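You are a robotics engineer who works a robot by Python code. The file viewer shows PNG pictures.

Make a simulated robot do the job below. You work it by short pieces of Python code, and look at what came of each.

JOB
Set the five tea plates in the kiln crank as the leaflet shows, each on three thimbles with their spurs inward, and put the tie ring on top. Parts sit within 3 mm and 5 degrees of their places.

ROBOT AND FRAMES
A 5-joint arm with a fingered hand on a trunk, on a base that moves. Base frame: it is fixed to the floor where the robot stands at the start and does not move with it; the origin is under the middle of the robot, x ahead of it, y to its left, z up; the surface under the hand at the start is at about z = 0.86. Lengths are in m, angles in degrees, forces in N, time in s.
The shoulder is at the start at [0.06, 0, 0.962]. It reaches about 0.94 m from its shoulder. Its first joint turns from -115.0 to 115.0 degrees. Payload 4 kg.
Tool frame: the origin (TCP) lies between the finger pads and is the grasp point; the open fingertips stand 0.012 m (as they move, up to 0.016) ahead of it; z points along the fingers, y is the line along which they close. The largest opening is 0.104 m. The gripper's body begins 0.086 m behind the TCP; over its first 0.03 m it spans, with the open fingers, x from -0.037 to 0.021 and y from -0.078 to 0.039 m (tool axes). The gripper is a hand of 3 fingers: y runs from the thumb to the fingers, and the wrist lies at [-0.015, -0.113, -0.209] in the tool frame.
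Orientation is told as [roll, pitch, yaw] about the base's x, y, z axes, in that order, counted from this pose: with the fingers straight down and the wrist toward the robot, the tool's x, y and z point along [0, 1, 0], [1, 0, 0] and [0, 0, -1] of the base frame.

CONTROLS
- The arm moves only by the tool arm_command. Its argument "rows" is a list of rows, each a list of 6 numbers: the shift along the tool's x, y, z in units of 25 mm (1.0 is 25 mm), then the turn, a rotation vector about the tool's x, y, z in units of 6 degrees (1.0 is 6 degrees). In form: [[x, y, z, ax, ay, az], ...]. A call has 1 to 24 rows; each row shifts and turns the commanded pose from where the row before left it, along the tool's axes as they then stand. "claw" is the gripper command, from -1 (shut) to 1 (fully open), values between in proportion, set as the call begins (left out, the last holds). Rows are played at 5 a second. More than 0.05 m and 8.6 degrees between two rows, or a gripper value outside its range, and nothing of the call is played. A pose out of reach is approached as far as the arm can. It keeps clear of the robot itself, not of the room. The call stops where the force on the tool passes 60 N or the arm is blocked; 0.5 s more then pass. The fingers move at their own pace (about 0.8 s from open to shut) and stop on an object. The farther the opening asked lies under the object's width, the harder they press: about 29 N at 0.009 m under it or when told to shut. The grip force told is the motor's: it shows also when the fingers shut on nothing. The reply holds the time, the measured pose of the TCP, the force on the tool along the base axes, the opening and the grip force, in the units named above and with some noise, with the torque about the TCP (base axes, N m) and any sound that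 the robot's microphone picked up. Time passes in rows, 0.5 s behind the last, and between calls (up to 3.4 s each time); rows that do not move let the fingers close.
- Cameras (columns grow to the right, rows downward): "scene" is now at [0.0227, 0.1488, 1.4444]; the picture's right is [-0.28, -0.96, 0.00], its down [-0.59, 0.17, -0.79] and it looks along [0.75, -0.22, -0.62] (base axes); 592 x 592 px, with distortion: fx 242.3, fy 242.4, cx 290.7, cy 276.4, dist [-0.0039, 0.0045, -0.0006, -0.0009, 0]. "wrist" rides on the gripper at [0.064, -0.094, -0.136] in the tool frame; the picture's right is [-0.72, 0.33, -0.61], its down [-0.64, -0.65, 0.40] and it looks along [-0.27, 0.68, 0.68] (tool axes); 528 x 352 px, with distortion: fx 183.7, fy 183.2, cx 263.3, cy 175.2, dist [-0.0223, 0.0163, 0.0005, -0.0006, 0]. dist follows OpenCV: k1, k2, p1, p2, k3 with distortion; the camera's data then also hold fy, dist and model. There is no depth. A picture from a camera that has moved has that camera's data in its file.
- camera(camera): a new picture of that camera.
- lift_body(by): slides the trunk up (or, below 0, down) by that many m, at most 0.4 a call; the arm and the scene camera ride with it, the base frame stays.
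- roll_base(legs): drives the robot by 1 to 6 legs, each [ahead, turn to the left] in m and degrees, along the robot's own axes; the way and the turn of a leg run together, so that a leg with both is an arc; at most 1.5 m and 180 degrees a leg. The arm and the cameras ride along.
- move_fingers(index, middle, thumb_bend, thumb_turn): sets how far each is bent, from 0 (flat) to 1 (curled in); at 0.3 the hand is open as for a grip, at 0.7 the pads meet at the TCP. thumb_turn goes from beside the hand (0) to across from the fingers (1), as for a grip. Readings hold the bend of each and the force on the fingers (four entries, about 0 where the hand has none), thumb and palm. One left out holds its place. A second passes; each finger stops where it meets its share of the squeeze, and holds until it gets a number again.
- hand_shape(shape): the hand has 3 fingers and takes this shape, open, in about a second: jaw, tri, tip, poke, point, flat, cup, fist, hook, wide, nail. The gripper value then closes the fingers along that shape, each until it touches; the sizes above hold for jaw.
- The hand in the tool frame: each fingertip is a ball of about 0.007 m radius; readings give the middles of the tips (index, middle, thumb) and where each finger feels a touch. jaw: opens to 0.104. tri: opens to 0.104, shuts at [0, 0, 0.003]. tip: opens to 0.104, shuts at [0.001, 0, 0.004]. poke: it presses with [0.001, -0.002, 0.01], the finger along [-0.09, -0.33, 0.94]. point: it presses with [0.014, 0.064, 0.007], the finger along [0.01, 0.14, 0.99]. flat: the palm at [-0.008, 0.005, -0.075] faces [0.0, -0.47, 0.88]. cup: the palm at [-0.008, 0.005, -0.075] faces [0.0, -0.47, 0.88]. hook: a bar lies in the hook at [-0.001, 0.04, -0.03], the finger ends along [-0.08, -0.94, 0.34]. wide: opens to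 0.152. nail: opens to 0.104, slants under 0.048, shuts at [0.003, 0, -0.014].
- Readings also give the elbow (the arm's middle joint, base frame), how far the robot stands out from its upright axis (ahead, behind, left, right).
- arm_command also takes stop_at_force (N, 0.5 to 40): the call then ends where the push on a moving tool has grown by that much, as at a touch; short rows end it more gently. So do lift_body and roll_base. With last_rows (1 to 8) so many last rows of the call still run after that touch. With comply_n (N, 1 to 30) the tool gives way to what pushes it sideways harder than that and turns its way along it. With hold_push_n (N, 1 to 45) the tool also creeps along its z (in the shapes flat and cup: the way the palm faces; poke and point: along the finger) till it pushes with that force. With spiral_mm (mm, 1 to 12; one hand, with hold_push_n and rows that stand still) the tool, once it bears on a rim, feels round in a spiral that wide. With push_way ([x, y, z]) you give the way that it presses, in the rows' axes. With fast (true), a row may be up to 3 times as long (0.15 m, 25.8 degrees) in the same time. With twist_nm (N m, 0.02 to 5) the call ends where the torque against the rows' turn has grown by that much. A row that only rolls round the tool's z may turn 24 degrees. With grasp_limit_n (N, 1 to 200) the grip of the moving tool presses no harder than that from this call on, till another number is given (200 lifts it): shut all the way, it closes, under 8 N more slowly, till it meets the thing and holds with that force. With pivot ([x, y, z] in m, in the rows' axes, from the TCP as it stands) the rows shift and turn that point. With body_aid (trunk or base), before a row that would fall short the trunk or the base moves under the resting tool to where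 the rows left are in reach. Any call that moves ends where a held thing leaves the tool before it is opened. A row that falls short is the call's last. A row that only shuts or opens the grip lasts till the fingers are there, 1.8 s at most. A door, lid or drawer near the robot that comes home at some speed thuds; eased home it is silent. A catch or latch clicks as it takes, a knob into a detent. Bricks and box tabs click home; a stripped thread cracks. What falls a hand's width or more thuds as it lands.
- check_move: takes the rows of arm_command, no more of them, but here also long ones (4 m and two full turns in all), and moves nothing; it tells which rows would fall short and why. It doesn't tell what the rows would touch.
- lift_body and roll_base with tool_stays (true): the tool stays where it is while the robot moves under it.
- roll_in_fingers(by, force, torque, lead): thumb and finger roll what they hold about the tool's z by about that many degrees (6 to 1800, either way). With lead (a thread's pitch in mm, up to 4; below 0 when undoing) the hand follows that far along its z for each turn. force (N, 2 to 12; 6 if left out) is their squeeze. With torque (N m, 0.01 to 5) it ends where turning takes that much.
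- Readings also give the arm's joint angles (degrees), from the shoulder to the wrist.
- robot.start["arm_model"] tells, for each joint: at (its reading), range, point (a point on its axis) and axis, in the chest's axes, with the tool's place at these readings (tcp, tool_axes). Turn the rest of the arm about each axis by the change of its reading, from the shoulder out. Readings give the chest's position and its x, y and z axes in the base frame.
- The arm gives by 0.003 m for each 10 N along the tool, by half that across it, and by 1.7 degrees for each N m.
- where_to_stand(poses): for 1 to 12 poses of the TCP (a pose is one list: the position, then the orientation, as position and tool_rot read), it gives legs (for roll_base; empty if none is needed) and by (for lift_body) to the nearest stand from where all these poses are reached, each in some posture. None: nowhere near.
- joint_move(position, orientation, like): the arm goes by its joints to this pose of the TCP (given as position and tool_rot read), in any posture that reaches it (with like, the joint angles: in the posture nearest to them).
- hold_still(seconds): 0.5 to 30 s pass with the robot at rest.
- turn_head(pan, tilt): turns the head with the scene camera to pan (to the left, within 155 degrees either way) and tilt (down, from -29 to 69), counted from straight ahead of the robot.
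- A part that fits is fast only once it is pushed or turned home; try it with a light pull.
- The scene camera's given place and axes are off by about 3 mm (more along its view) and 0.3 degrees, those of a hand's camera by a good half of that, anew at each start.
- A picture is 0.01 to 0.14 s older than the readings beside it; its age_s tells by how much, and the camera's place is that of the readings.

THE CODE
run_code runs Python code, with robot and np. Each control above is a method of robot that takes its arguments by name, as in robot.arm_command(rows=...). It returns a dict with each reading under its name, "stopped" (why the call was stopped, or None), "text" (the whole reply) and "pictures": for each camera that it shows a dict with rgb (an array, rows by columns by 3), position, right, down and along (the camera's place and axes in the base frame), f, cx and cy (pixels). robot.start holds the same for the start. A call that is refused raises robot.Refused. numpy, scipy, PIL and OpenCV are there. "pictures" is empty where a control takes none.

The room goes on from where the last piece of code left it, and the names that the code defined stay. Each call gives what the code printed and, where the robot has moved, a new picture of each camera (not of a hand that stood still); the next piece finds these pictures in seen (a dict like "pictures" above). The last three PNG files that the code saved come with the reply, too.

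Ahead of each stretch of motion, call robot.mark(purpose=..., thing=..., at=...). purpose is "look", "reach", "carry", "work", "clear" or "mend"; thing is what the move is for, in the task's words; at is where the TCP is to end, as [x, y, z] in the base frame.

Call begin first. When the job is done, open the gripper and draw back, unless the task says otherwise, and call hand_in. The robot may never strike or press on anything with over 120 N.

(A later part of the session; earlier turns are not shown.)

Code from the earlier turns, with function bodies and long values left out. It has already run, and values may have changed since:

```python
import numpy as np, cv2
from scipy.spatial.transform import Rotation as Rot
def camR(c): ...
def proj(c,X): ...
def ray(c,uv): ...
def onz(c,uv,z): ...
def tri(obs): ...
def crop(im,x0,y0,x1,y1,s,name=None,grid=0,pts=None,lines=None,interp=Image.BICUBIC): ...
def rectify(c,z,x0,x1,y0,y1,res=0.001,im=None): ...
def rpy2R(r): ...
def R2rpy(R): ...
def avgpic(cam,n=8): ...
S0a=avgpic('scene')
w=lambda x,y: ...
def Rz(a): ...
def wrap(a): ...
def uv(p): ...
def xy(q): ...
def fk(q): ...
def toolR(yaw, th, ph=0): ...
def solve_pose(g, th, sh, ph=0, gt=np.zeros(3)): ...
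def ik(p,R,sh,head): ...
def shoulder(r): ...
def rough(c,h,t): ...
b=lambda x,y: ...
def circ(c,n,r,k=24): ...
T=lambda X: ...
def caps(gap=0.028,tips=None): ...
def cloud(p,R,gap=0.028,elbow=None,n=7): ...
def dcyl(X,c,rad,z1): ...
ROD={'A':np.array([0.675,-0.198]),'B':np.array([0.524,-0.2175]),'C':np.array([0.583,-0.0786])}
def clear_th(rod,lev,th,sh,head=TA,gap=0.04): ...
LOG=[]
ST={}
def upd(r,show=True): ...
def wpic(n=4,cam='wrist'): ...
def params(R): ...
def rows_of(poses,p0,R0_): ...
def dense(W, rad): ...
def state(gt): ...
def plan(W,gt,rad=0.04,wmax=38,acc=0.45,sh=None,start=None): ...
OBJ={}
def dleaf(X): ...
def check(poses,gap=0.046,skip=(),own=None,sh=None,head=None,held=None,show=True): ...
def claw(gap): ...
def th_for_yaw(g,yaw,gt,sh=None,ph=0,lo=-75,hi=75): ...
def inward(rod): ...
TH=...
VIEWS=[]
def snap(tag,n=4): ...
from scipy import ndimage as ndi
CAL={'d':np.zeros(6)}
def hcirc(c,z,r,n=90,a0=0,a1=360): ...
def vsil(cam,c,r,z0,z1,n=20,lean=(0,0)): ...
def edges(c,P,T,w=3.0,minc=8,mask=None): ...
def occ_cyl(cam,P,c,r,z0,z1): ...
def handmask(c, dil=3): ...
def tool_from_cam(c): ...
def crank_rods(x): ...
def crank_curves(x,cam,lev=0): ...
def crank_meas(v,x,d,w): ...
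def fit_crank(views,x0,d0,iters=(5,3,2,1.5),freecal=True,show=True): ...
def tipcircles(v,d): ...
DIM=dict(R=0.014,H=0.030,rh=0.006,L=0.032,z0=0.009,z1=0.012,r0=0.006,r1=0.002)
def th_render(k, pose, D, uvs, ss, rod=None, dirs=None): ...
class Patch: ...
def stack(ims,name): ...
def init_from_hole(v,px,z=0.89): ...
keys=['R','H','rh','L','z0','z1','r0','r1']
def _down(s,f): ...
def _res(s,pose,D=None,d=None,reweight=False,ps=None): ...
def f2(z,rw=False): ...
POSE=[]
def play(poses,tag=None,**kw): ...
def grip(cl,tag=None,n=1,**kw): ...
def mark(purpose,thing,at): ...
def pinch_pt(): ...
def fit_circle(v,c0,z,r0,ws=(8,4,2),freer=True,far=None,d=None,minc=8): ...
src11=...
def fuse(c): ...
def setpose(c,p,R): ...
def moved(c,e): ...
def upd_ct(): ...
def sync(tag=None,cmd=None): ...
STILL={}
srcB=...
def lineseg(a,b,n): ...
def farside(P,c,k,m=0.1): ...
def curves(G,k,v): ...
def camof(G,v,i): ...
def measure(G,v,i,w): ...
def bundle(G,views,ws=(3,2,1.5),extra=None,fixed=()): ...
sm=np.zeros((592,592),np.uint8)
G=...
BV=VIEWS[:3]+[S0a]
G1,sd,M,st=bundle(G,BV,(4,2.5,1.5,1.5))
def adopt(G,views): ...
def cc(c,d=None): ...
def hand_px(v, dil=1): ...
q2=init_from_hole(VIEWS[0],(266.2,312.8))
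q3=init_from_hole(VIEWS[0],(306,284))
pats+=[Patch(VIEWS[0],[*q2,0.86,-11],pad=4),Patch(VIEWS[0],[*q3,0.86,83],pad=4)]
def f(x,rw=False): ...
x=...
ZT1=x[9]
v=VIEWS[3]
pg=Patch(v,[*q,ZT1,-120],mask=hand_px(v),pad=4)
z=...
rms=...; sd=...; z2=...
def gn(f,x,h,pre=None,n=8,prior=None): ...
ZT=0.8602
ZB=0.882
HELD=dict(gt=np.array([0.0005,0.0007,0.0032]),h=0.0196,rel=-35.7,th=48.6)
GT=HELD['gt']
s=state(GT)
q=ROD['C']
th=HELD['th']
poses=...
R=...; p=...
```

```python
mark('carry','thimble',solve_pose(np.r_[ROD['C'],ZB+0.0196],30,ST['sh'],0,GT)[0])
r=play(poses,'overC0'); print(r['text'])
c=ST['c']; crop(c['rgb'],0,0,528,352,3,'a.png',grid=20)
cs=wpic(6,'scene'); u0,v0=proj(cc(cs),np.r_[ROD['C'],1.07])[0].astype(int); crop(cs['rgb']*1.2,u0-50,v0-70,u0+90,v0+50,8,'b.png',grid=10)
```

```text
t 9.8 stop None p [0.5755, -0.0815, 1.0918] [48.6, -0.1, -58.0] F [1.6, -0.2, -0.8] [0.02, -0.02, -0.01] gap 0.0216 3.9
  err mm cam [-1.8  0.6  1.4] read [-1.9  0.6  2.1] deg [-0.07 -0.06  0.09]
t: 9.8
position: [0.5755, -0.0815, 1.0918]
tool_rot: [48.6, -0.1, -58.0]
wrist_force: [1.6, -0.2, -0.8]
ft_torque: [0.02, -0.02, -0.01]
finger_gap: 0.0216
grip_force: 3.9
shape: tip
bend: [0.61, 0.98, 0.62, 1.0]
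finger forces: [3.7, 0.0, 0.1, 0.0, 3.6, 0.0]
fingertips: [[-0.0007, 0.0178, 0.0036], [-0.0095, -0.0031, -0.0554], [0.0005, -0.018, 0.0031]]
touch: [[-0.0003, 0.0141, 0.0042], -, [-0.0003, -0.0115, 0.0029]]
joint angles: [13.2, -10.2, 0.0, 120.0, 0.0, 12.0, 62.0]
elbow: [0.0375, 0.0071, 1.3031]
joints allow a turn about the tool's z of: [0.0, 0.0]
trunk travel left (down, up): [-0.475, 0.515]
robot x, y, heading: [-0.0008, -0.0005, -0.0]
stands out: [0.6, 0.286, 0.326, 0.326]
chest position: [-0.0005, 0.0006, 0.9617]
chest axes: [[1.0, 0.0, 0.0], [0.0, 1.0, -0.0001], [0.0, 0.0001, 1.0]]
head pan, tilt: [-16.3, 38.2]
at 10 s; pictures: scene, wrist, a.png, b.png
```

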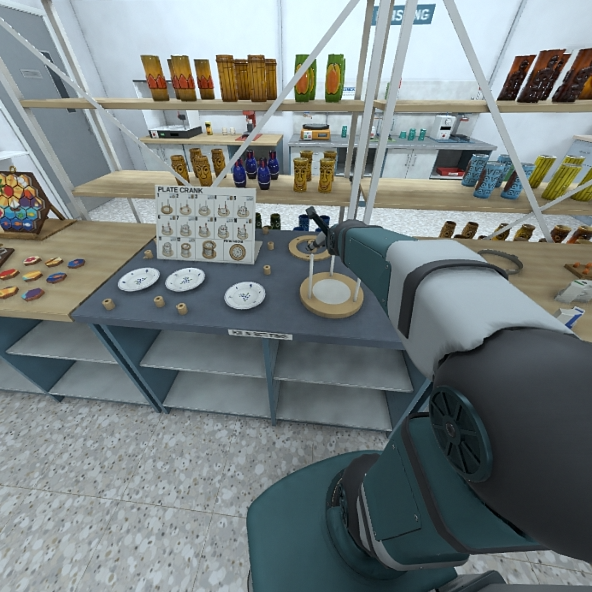

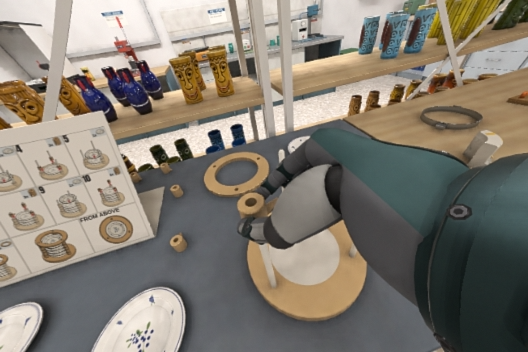

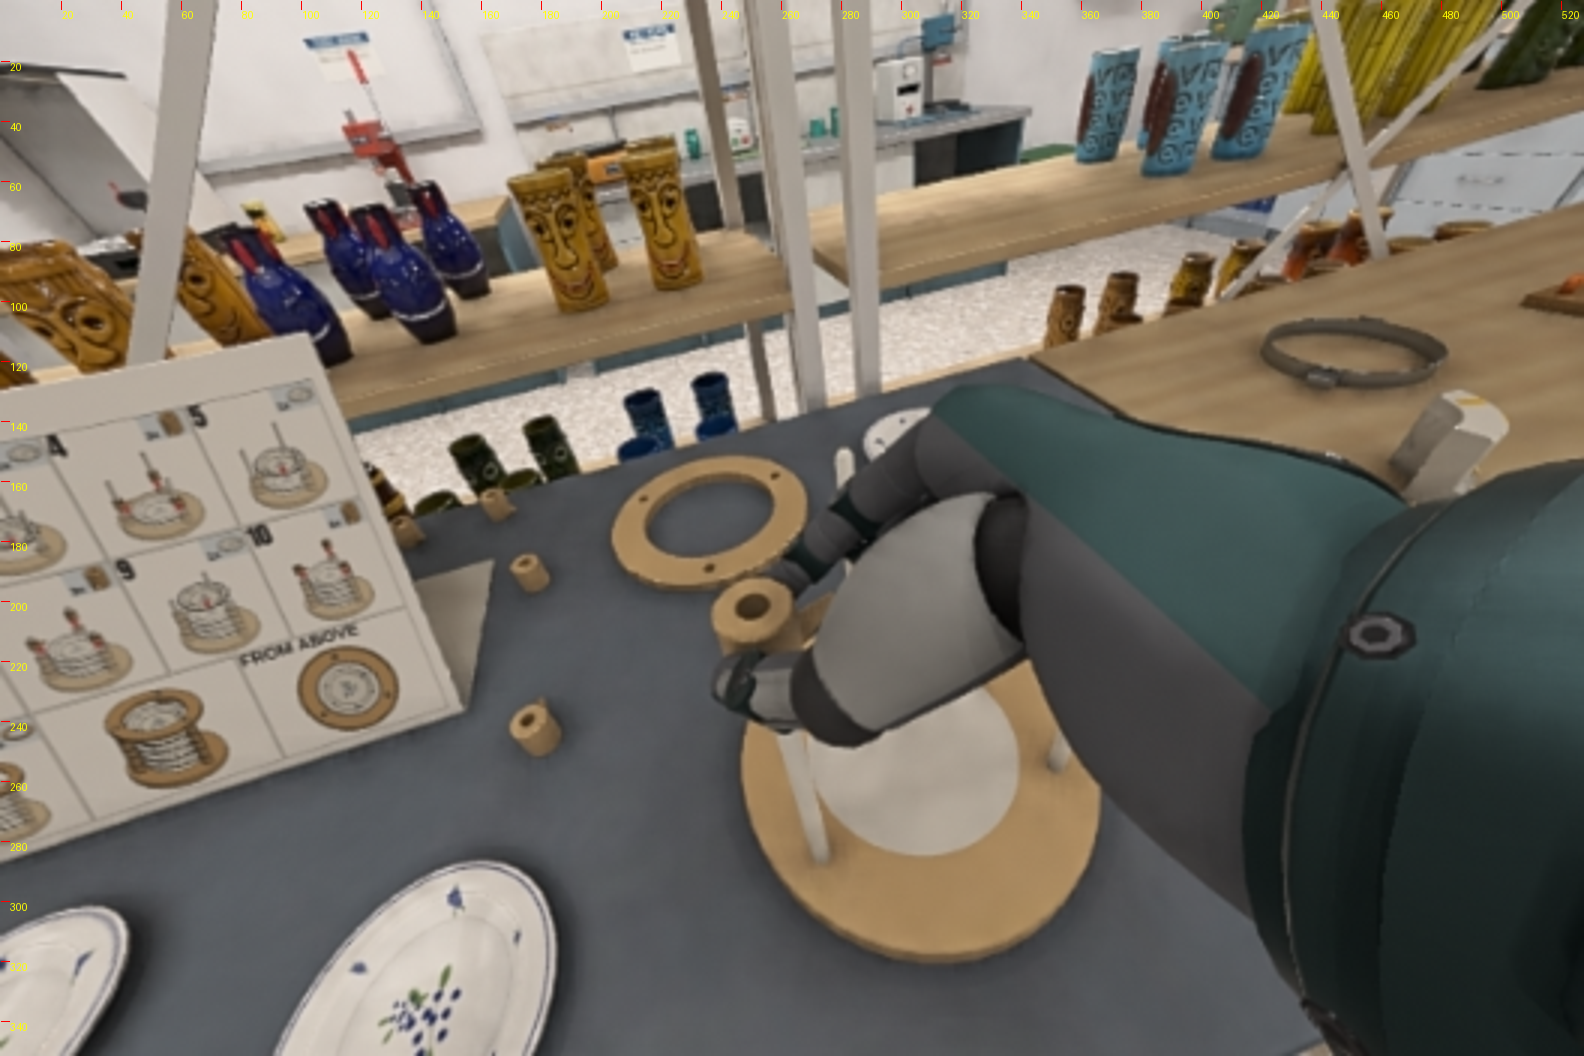

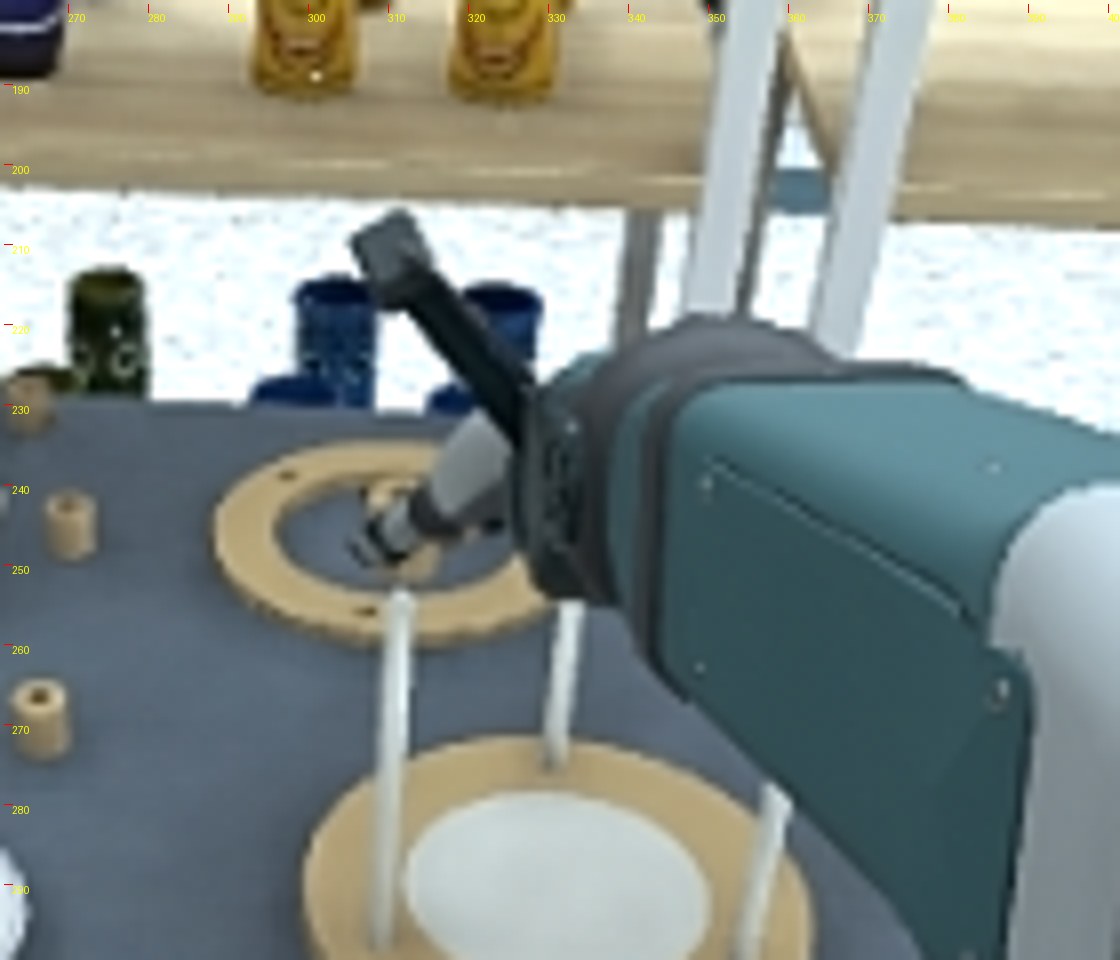

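```python
v=VIEWS[-1]; v['use']=['ring','back']
BV=VIEWS[:3]+[S0a,v]
G2,sd,M,st=bundle(G1,BV,(3,2,1.5)); print(st)
for k in G2: print(k,G2[k] if k[0] not in 'eds' else G2[k]*1000,(sd[k]*1000).round(1))
adopt(G2,BV); G=G2; XC=G['crank']
def inhand(v,HELD,rod=None,free=True,show='a.png'):
    p,R=tool_from_cam(v); g=p+R@HELD['gt']; yw=params(R)[0]; z0=[g[0],g[1],g[2]-HELD['h'],yw+HELD['rel'],0,0]
    pt=Patch(v,z0,mask=hand_px(v),pad=3,rod=rod); 
    # pose about the pinch point
    def ps(z):
        Rm=Rot.from_rotvec([z[4],z[5],0],degrees=True).as_matrix(); b=np.array(z[:3])-Rm@[0,0,HELD['h']]; return [*b,z[3],z[4],z[5]]
    z,sd,rms=gn(lambda z:pt.res(ps(z)),[*g,z0[3],0,0],[.0003,.0003,.0003,1.5,1,1],pre=lambda z:pt.res(ps(z),reweight=True),prior=[.002,.002,.002,10,5,5])
    pt.res(ps(z)); print('in tool',R.T@(z[:3]-p),'rel',round(float(wrap(z[3]-yw)),1),'yaw',round(z[3],1),'tilt',z[4:].round(1),'sd',sd.round(4),'rms',round(rms,2)); return z,pt,ps(z)
z,pt,pz=inhand(v,HELD); print(z,pz,ROD['C'])
stack([pt.show(),np.hstack([np.array(crop(w['rgb']*1.2,225,180,285,240,7)) for w in(VIEWS[3],v)]),np.array(crop(v['rgb'],180,130,400,330,4,pts=np.vstack([e[ok] for e,n,ok in M[4]])))],'a.png')
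```

```text
[(646, 0.19), (402, 0.28), (377, 0.34), (724, 0.18), (239, 0.22)]
d [ 1.4291  2.8154  1.0615 -1.1989  0.5691 -3.0068] [0.5 0.5 1.3 0.7 1.  1.1]
s [ 1.9036 -0.4806  0.664  -1.4357  1.8029  0.2339] [1.3 1.2 1.7 1.2 1.5 1.1]
crank [  0.5917  -0.1679 -22.291    0.0866   0.005    0.8814   0.0661   0.1093] [ 1.   1.  82.1  0.2  0.   1.4  0.2  0.3]
plate [0.0707 0.8739] [0.2 1.4]
P4 [ 0.5767 -0.4125] [1.  1.5]
P5 [ 0.8261 -0.4543] [1.6 1.7]
ring [ 0.9119 -0.2112  0.8699  0.1038  0.0696] [1.8 1.2 1.4 0.3 0.3]
table [0.8574 0.4328 0.0023 1.0939] [1.5 1.1 1.5 2.6]
T1 [ 0.4682 -0.3067] [0.8 1.2]
thim [0.8898 0.0122 0.0052] [1.4 0.1 0.1]
e0 [-0.1948 -0.1877  0.2004  0.0621 -0.1076  0.2641] [0.4 0.4 0.4 0.8 0.9 0.8]
e1 [ 0.0718  0.2345  0.0328 -0.1211  0.0811  0.8283] [0.3 0.3 0.3 0.7 0.7 0.7]
e2 [-0.3215 -0.1448  0.0143  0.3086  0.5836 -0.5983] [0.3 0.3 0.4 0.8 0.7 0.7]
e4 [ 0.4435  0.1529 -0.2516  0.0815 -0.2695 -0.033 ] [0.4 0.4 0.4 0.9 0.9 0.9]
in tool [0.0003 0.0005 0.0029] rel -32.2 yaw -90.2 tilt [-0.9  1.6] sd [0.0002 0.0001 0.0002 1.191  0.4476 0.3566] rms 3.21
[  0.5783  -0.0806   1.0892 -90.2277  -0.8595   1.6251] [np.float64(0.5777347894828919), np.float64(-0.08086451818496393), np.float64(1.069626139950965), np.float64(-90.2276730721096), np.float64(-0.8594799105677202), np.float64(1.625118812900181)] [ 0.5801 -0.0821]
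at 10 s; pictures: a.png
```

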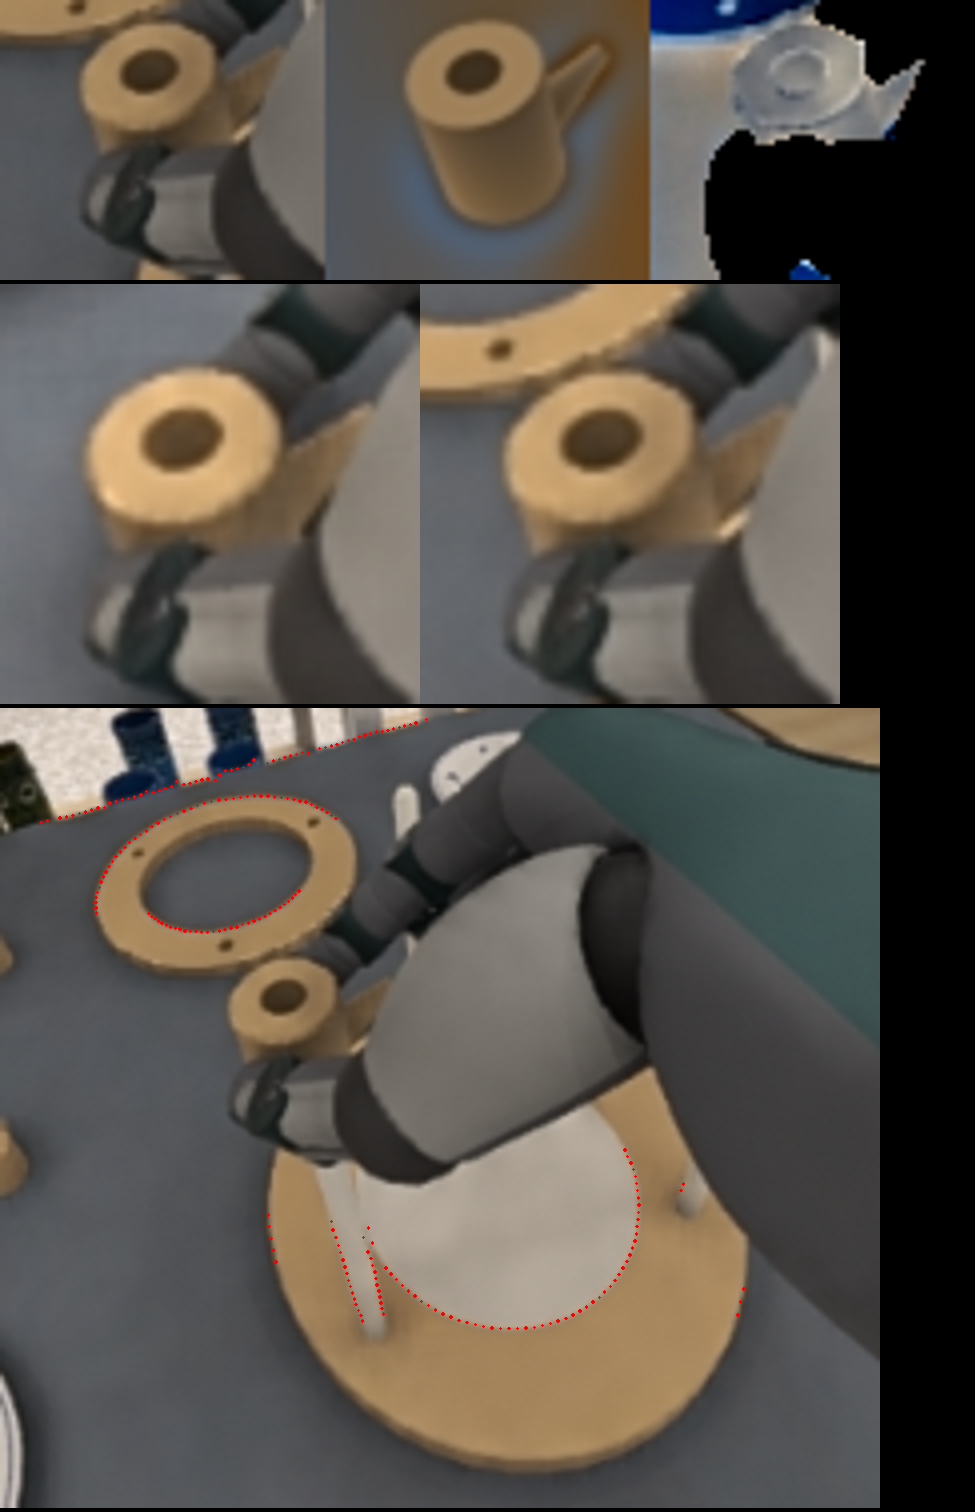

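```python
ST['p'],ST['R']=tool_from_cam(v); GT=HELD['gt']=np.array([0.0003,0.0005,0.0029]); q=ROD['C']; th=HELD['th']; print(state(GT))
poses=plan([[q[0],q[1],1.083,th,0,0.03],[q[0],q[1],1.044,th,0,0.025]],GT,rad=0.003); check(poses,0.026)
poses+=[poses[-1]]*2
r=play(poses,'onC0',stop_at_force=3); print(r['text'])
c=ST['c']; crop(c['rgb']*1.2,200,150,340,290,7,'a.png',grid=10)
```

```text
[ 0.5783 -0.0806  1.0892 48.6306 -0.0924]
10 rows; joint margins [ 99.   8.  22. 104. 110.] | clear: rodC 6(ftip@7) rodB 52(palm@9) rodA 95(finger@9) crank 144(ftip@9) table 166(ftip@9)
t 12.4 stop None p [0.5779, -0.0836, 1.0474] [48.6, -0.1, -58.1] F [0.0, -0.8, -1.1] [0.02, 0.03, -0.02] gap 0.0215 3.8
  err mm cam [-0.3 -0.3  0.3] read [ 0.1 -0.7  1.7] deg [-0.09 -0.04  0.09]
t: 12.4
position: [0.5779, -0.0836, 1.0474]
tool_rot: [48.6, -0.1, -58.1]
wrist_force: [0.0, -0.8, -1.1]
mean force: [-0.23, -0.09, -0.88]
ft_torque: [0.02, 0.03, -0.02]
finger_gap: 0.0215
grip_force: 3.8
shape: tip
bend: [0.61, 0.98, 0.62, 1.0]
finger forces: [3.6, 0.1, 0.1, 0.0, 3.8, 0.0]
fingertips: [[-0.0007, 0.0178, 0.0036], [-0.0095, -0.0031, -0.0554], [0.0005, -0.018, 0.0031]]
touch: [[0.0002, 0.013, 0.0046], -, [-0.0011, -0.012, 0.0033]]
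joint angles: [13.3, -7.4, 0.0, 124.9, 0.0, 4.3, 62.0]
elbow: [0.0538, 0.002, 1.3041]
joints allow a turn about the tool's z of: [0.0, 0.0]
trunk travel left (down, up): [-0.475, 0.515]
robot x, y, heading: [-0.0008, -0.0005, -0.0]
stands out: [0.602, 0.286, 0.326, 0.326]
chest position: [-0.0005, 0.0005, 0.9617]
chest axes: [[1.0, 0.0, 0.0], [0.0, 1.0, -0.0001], [0.0, 0.0001, 1.0]]
head pan, tilt: [-16.3, 38.2]
at 12 s; pictures: scene, wrist, a.png
```

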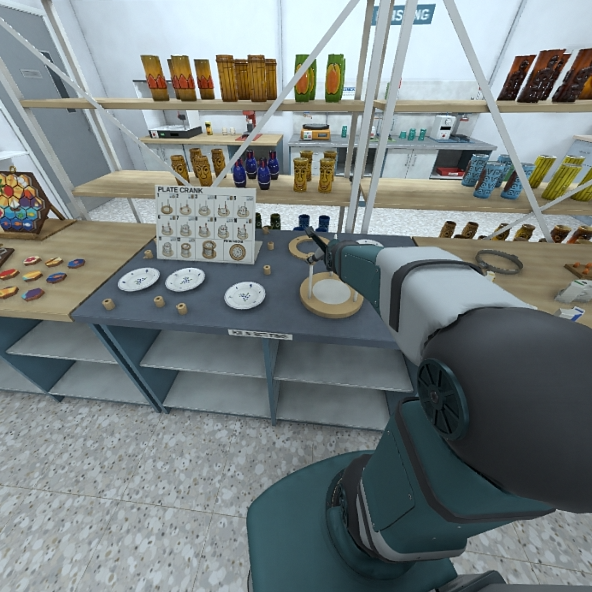

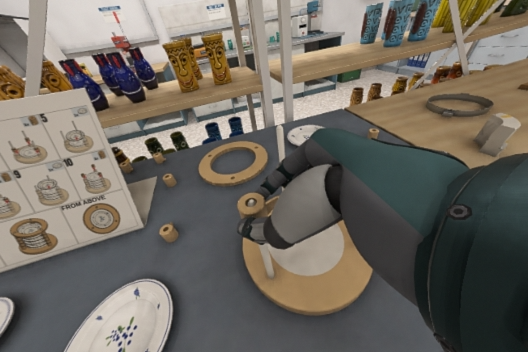

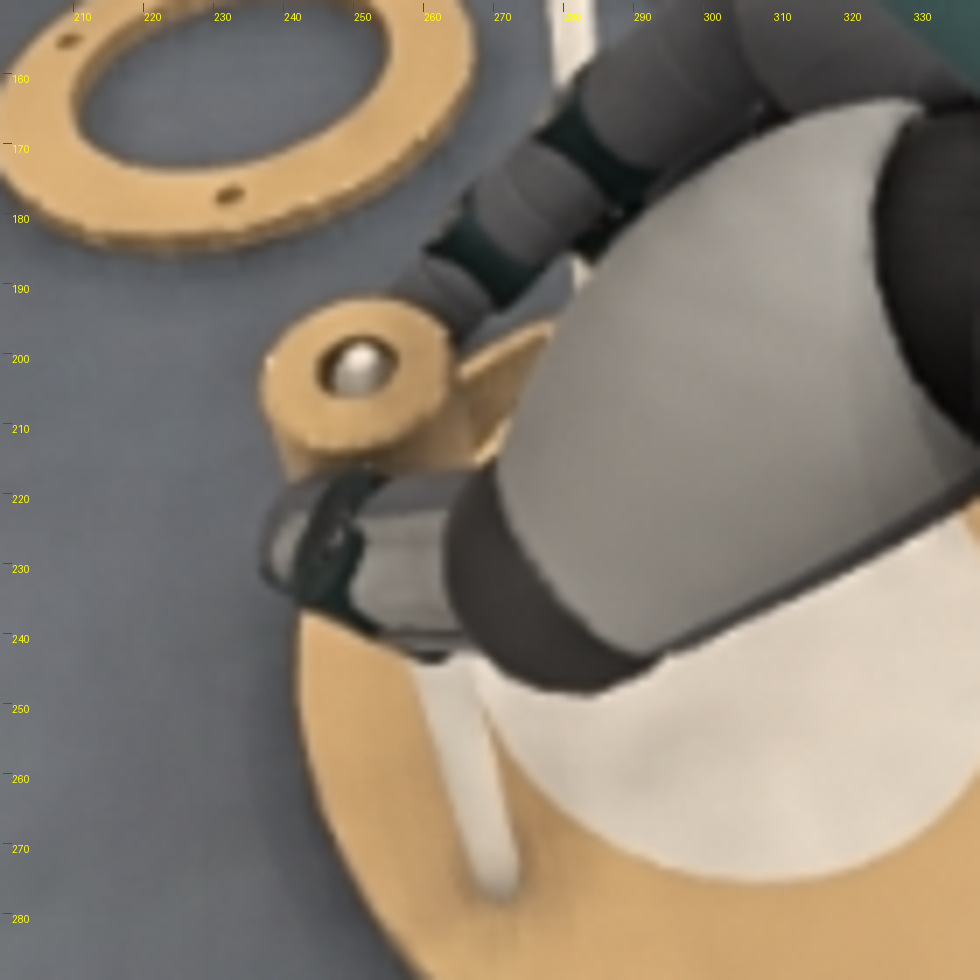

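```python
ZTIP=1.056
HELD['rel']=-35.0
s=state(GT); print(s)
th2=th_for_yaw(np.r_[q,0.9],inward('C')-HELD['rel'],GT); print(th2)
poses=plan([[q[0],q[1],1.034,th,0,0.025],[q[0],q[1],1.0,th2,0,0.025]],GT,rad=0.01,wmax=20); check(poses,0.026)
poses+=[poses[-1]]*2
r=play(poses,'pivC0',stop_at_force=4); print(r['text'])
c=ST['c']; crop(c['rgb']*1.2,200,150,340,290,7,'a.png',grid=10)
```

```text
[ 0.5798 -0.0824  1.0443 48.5859 -0.1025]
30.907333223346008
10 rows; joint margins [ 99.  11.  21.  99. 110.] | clear: rodC 6(ftip@2) rodB 50(palm@2) rodA 89(finger@9) crank 103(ftip@9) table 125(ftip@9)
t 15.1 stop None p [0.5797, -0.0829, 1.0035] [31.4, -0.2, -47.5] F [-1.6, 0.6, -0.7] [0.01, 0.01, 0.03] gap 0.021 4.4
  err mm cam [1.3 0.6 0.8] read [ 1.2 -0.   1.2] deg [ 0.23 -0.44 -0.22]
t: 15.1
position: [0.5797, -0.0829, 1.0035]
tool_rot: [31.4, -0.2, -47.5]
wrist_force: [-1.6, 0.6, -0.7]
mean force: [-1.44, -0.51, 0.23]
ft_torque: [0.01, 0.01, 0.03]
finger_gap: 0.021
grip_force: 4.4
shape: tip
bend: [0.61, 0.98, 0.62, 1.0]
finger forces: [3.4, 0.0, 0.1, 0.0, 4.4, 0.1]
fingertips: [[-0.0007, 0.0178, 0.0036], [-0.0089, -0.0049, -0.0542], [-0.0014, -0.0172, 0.0034]]
touch: [[-0.0001, 0.0127, 0.0042], -, [-0.0013, -0.0135, 0.0031]]
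joint angles: [12.9, -1.3, 0.0, 118.4, 0.0, 15.8, 45.3]
elbow: [0.0911, -0.0083, 1.3028]
joints allow a turn about the tool's z of: [0.0, 0.0]
trunk travel left (down, up): [-0.475, 0.515]
robot x, y, heading: [-0.0008, -0.0005, -0.0]
stands out: [0.607, 0.286, 0.326, 0.326]
chest position: [-0.0007, 0.0005, 0.9617]
chest axes: [[1.0, 0.0001, 0.0002], [-0.0001, 1.0, 0.0], [-0.0002, 0.0, 1.0]]
head pan, tilt: [-16.3, 38.2]
at 15 s; pictures: scene, wrist, a.png
```

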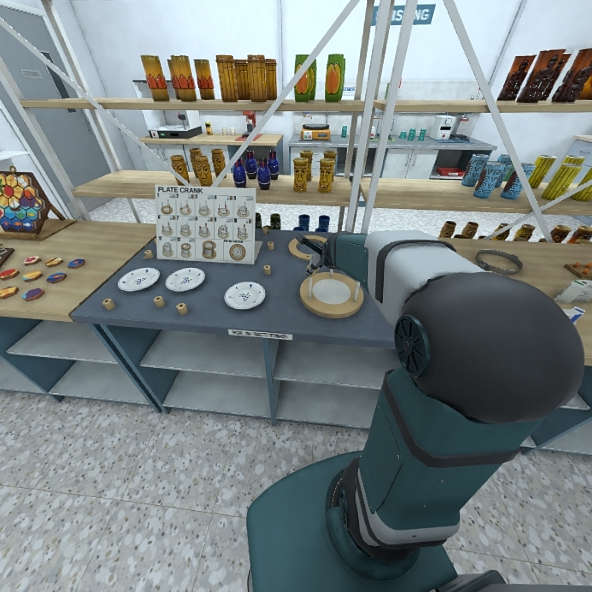

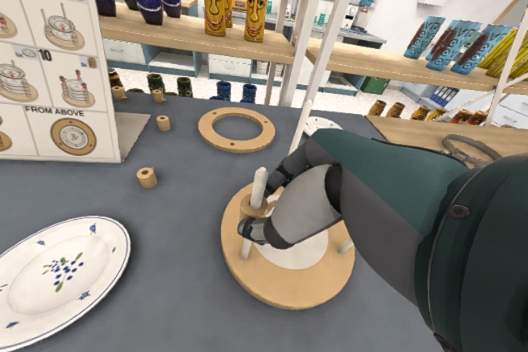

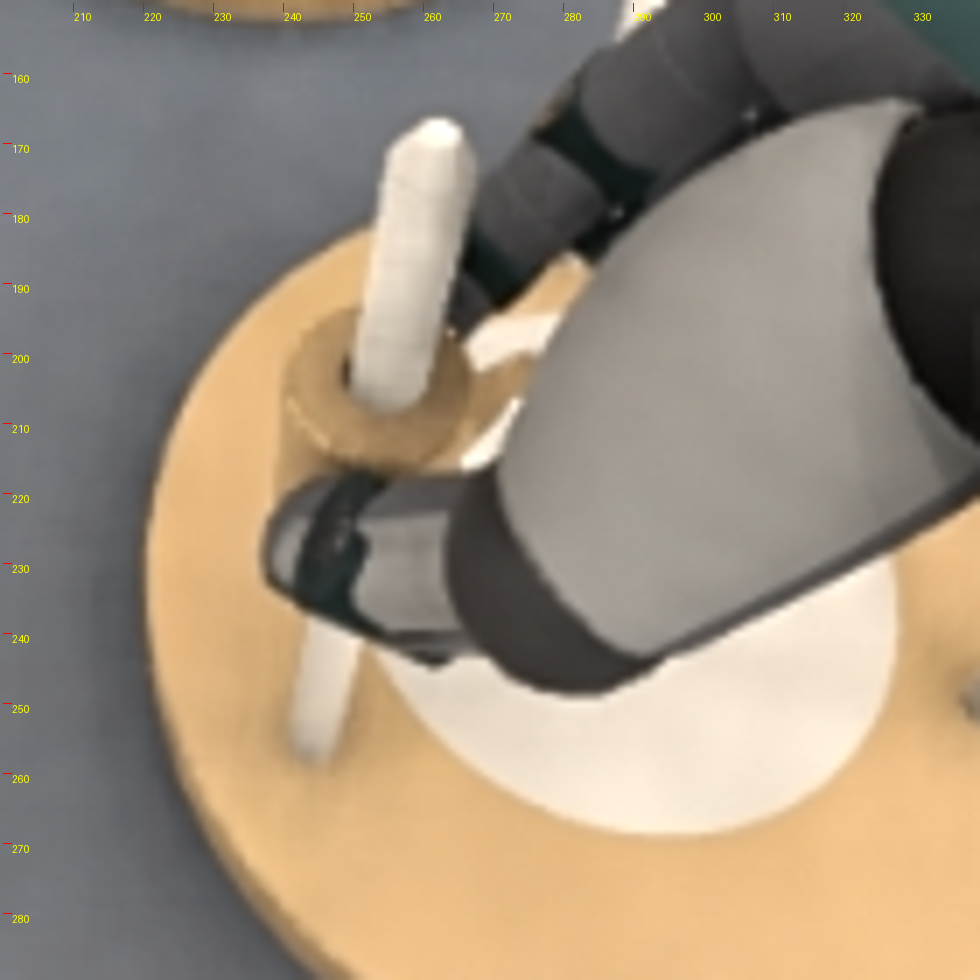

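```python
src12='''
def gripmask(dil=1):
    m=np.zeros((352*4,528*4),np.uint8); f=lambda L:np.array([((200+x/7)*4,(150+y/7)*4) for x,y in L],np.int32)
    cv2.fillPoly(m,[f([(1400,0),(660,0),(600,60),(540,130),(490,190),(440,240),(400,280),(440,310),(470,345),(530,298),(565,255),(590,262),(545,345),(515,420),(498,466),(400,468),(340,476),(290,502),(262,550),(272,588),(330,620),(430,665),(470,662),(520,690),(590,698),(650,670),(980,497),(1400,497)])],1)
    m=cv2.resize(m.astype(np.float32),(528,352),interpolation=cv2.INTER_AREA)>0.3
    return ndi.binary_dilation(m,iterations=dil) if dil else m
GM=gripmask(1)
def bg_crank(k,dirs):
    o=k['position']; x=XC; t=(x[5]-o[2])/dirs[:,2]; X=o+t[:,None]*dirs; r=np.hypot(X[:,0]-x[0],X[:,1]-x[1])
    top=ST.get('plate_top')
    if top is None: return [r<x[6],r>x[7]]
    t=(top-o[2])/dirs[:,2]; X=o+t[:,None]*dirs; pc=ST.get('plate_c',x[:2]); r2=np.hypot(X[:,0]-pc[0],X[:,1]-pc[1]); pl=r2<0.0707
    return [pl,(r>x[7])&~pl,(r<x[6])&~pl,pl&(r2>0.0665)]
def pnp(v,show=True):
    # the view's pose against the crank
    g={k:G[k].copy() for k in G if k[0]!='e'}; g['crank']=XC.copy(); g['d']=CAL['d'].copy(); v.setdefault('use',[])
    g,sd,M,st=bundle(g,[v],(2.5,1.5),fixed=[k for k in g]); v.update({k:moved(v,g['e0'])[k] for k in('position','right','down','along')})
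    if show: print('pnp',(g['e0']*1000).round(1),st)
    if v is ST['c']: ST['p'],ST['R']=tool_from_cam(v)
    return M[0]
def onrod(v,rod,yaw0,zb,mask,freez=True,prior=(.001,.001,.003,15,2,2)):
    q=ROD[rod]; z0=[q[0],q[1],zb,yaw0,0,0]; pt=Patch(v,z0,mask=mask,pad=3,rod=[q[0],q[1],0.0049,ZTIP],bg=bg_crank)
    z,sd,rms=gn(lambda z:pt.res(z),z0,[.0003,.0003,.0003,1.5,1,1],pre=lambda z:pt.res(z,reweight=True),prior=prior); pt.res(z)
    print(rod,'off mm',((z[:2]-q)*1000).round(1),'zb',round(z[2],4),'yaw err',round(float(wrap(z[3]-inward(rod))),1),'+-',round(sd[3],1),'tilt',z[4:].round(1),'rms',round(rms,2)); return z,pt
'''
open('lib12.py','w').write(src12); exec(src12)
v=VIEWS[-1]; v['use']=['ring','back']; pnp(v); s=state(GT); print(s)
z,pt=onrod(v,'C',inward('C'),s[2]-HELD['h'],GM); print(params(ST['R']),z[3]-params(ST['R'])[0])
v5=VIEWS[-2]; v5['use']=['ring','back']; pnp(v5); 
v3=VIEWS[3]; pg=Patch(v3,[0.468,-0.31,ZT,-122],mask=GM,pad=4)
zz,sd,rms=gn(lambda z:pg.res([z[0],z[1],ZT,z[2]]),[0.468,-0.31,-122],[.0003,.0003,1.5],pre=lambda z:pg.res([z[0],z[1],ZT,z[2]],reweight=True)); print('flat',zz,sd,rms,zz[2]+86.54)
stack([pt.show(),pg.show()],'a.png')
```

```text
pnp [-0.5  0.1 -0.6  0.5 -1.4  0.6] [(258, 0.21)]
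[ 0.5808 -0.0814  1.0003 31.4699 -0.1636]
C off mm [-0.2 -0.1] zb 0.98 yaw err 0.6 +- 0.4 tilt [0.1 1.1] rms 2.99
(np.float64(-47.483268657563784), np.float64(31.469868426512633), np.float64(-0.1636414991043295)) -34.241628737736164
pnp [ 0.4  0.9 -0.3  0.7  0.1  0.8] [(253, 0.13)]
flat [   0.4681   -0.3098 -122.7189] [0.     0.     0.2503] 2.0486110219541076 -36.17891164938753
at 15 s; pictures: a.png
```

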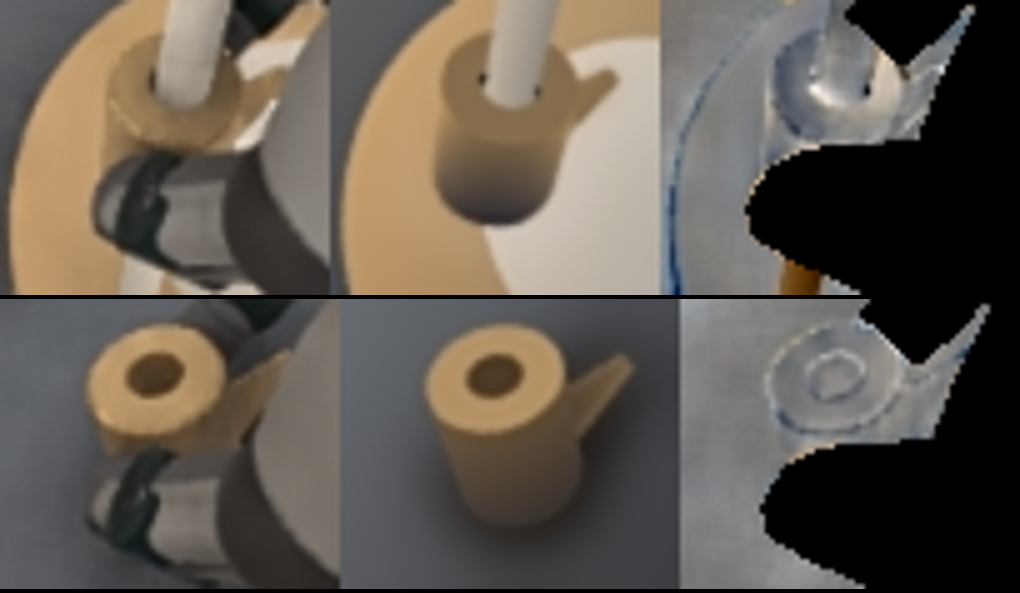

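```python
ZB=XC[5]; HELD['h']=0.0202; th2=31.6
poses=plan([[q[0],q[1],ZB+HELD['h']+0.008,th2,0,0.09]],GT); check(poses,0.026)
r=play(poses)
poses=plan([[q[0],q[1],ZB+HELD['h']-0.004,th2,0,0.015]],GT)
r=play(poses,'seatC0',stop_at_force=2); print(r['text']); print(state(GT))
c=ST['c']; crop(c['rgb']*1.2,200,150,340,290,7,'a.png',grid=10)
```

```text
7 rows; joint margins [ 99.  17.  21. 101. 126.] | clear: rodC 7(ftip@6) crank 12(ftip@6) table 34(ftip@6) rodB 58(palm@6) rodA 89(finger@6)
t 16.9 stop None p [0.579, -0.0825, 0.9115] [31.3, 0.1, -47.6] F [0.6, 0.3, -0.3] [0.02, 0.0, 0.03] gap 0.0204 3.4
  err mm cam [ 0.4  0.2 -0. ] read [ 0.6  0.4 -0.4] deg [-0.12  0.4   0.28]
t 18.4 stop stopped in row 5: the force on the tool changed by as much as was asked; the commanded pose now lies on the row's line, as far along as the tool got p [0.5796, -0.0834, 0.903] [31.8, 0.0, -48.2] F [0.7, 1.0, 1.2] [0.01, -0.01, -0.04] gap 0.0201 3.9
t: 18.4
position: [0.5796, -0.0834, 0.903]
tool_rot: [31.8, 0.0, -48.2]
wrist_force: [0.7, 1.0, 1.2]
ft_torque: [0.01, -0.01, -0.04]
finger_gap: 0.0201
grip_force: 3.9
shape: tip
bend: [0.61, 0.98, 0.62, 1.0]
finger forces: [3.6, 0.0, 0.0, 0.1, 4.0, 0.0]
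fingertips: [[-0.0007, 0.0178, 0.0036], [-0.0089, -0.0049, -0.0542], [-0.0001, -0.0192, 0.0034]]
touch: [[0.0005, 0.013, 0.0042], -, [-0.0007, -0.0124, 0.0026]]
joint angles: [13.1, 7.2, 0.0, 126.9, 0.0, -1.4, 45.9]
elbow: [0.1389, -0.0164, 1.2923]
joints allow a turn about the tool's z of: [0.0, 0.0]
trunk travel left (down, up): [-0.475, 0.515]
robot x, y, heading: [-0.0008, -0.0005, -0.0]
stands out: [0.605, 0.286, 0.326, 0.326]
chest position: [-0.0005, 0.0006, 0.9617]
chest axes: [[1.0, 0.0, 0.0], [0.0, 1.0, -0.0001], [0.0, 0.0001, 1.0]]
head pan, tilt: [-16.3, 38.2]
stopped in row 5: the force on the tool changed by as much as was asked; the commanded pose now lies on the row's line, as far along as the tool got
  err mm cam [ 0.2 -0.4  3.9] read [ 1.2 -0.5  3.1] deg [ 0.14 -0.23 -0.3 ]
t: 18.4
position: [0.5796, -0.0834, 0.903]
tool_rot: [31.8, 0.0, -48.2]
wrist_force: [0.7, 1.0, 1.2]
ft_torque: [0.01, -0.01, -0.04]
finger_gap: 0.0201
grip_force: 3.9
shape: tip
bend: [0.61, 0.98, 0.62, 1.0]
finger forces: [3.6, 0.0, 0.0, 0.1, 4.0, 0.0]
fingertips: [[-0.0007, 0.0178, 0.0036], [-0.0089, -0.0049, -0.0542], [-0.0001, -0.0192, 0.0034]]
touch: [[0.0005, 0.013, 0.0042], -, [-0.0007, -0.0124, 0.0026]]
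joint angles: [13.1, 7.2, 0.0, 126.9, 0.0, -1.4, 45.9]
elbow: [0.1389, -0.0164, 1.2923]
joints allow a turn about the tool's z of: [0.0, 0.0]
trunk travel left (down, up): [-0.475, 0.515]
robot x, y, heading: [-0.0008, -0.0005, -0.0]
stands out: [0.605, 0.286, 0.326, 0.326]
chest position: [-0.0005, 0.0006, 0.9617]
chest axes: [[1.0, 0.0, 0.0], [0.0, 1.0, -0.0001], [0.0, 0.0001, 1.0]]
head pan, tilt: [-16.3, 38.2]
stopped in row 5: the force on the tool changed by as much as was asked; the commanded pose now lies on the row's line, as far along as the tool got
[ 0.5803 -0.0825  0.9014 31.8647 -0.0459]
at 18 s; pictures: scene, wrist, a.png
```

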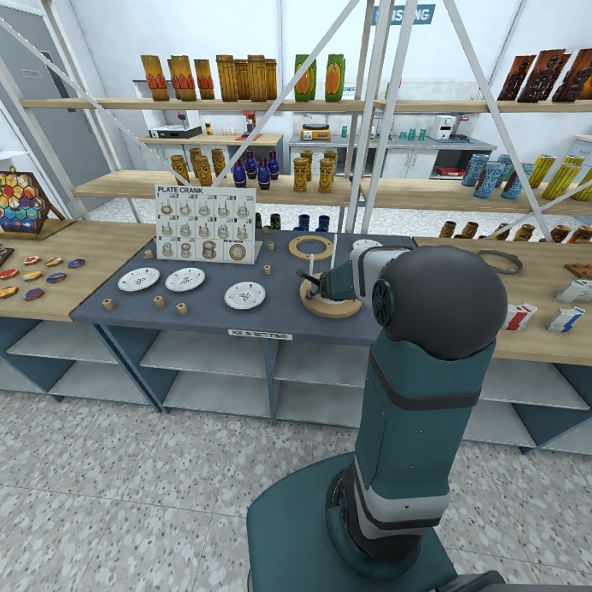

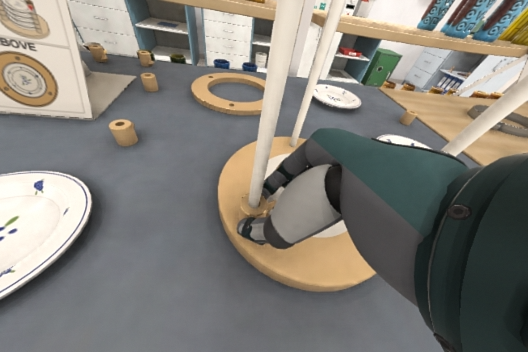

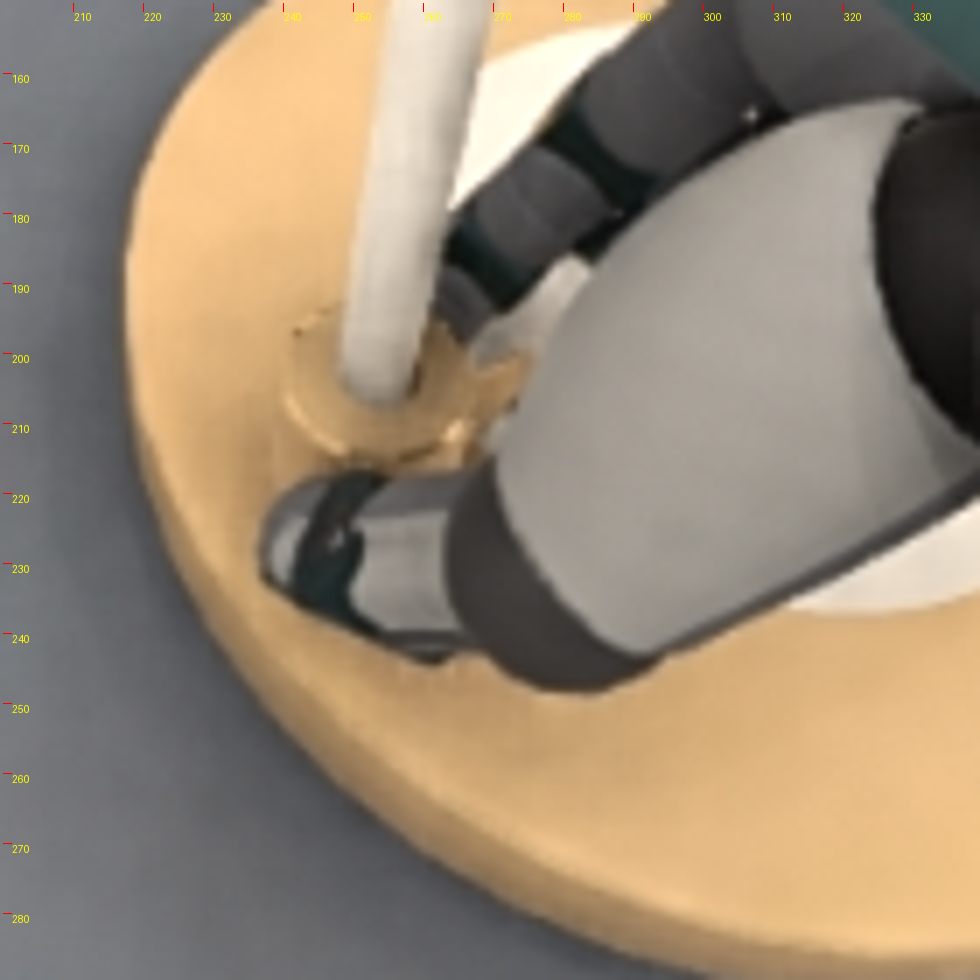

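```python
v=VIEWS[-1]; v['use']=['ring','P5']; pnp(v)
print([w['tag'] for w in VIEWS])
stack([np.array(crop(VIEWS[7]['rgb'],80,30,180,100,10,grid=10)),np.array(crop(VIEWS[6]['rgb'],100,75,200,140,10,grid=10))],'a.png')
stack([np.array(crop(VIEWS[5]['rgb'],110,140,200,250,7,grid=10)),np.array(crop(VIEWS[4]['rgb'],115,150,205,255,7,grid=10))],'b.png')
crop(VIEWS[6]['rgb'],0,0,140,170,7,'c.png')
```

```text
pnp [-0.6 -0.1 -0.5  1.   1.6  0.2] [(240, 0.42)]
['start', 'hovT1', 'atT1', 'gripT1', 'overC0', 'onC0', 'pivC0', 'seatC0']
at 18 s; pictures: a.png, b.png, c.png
```

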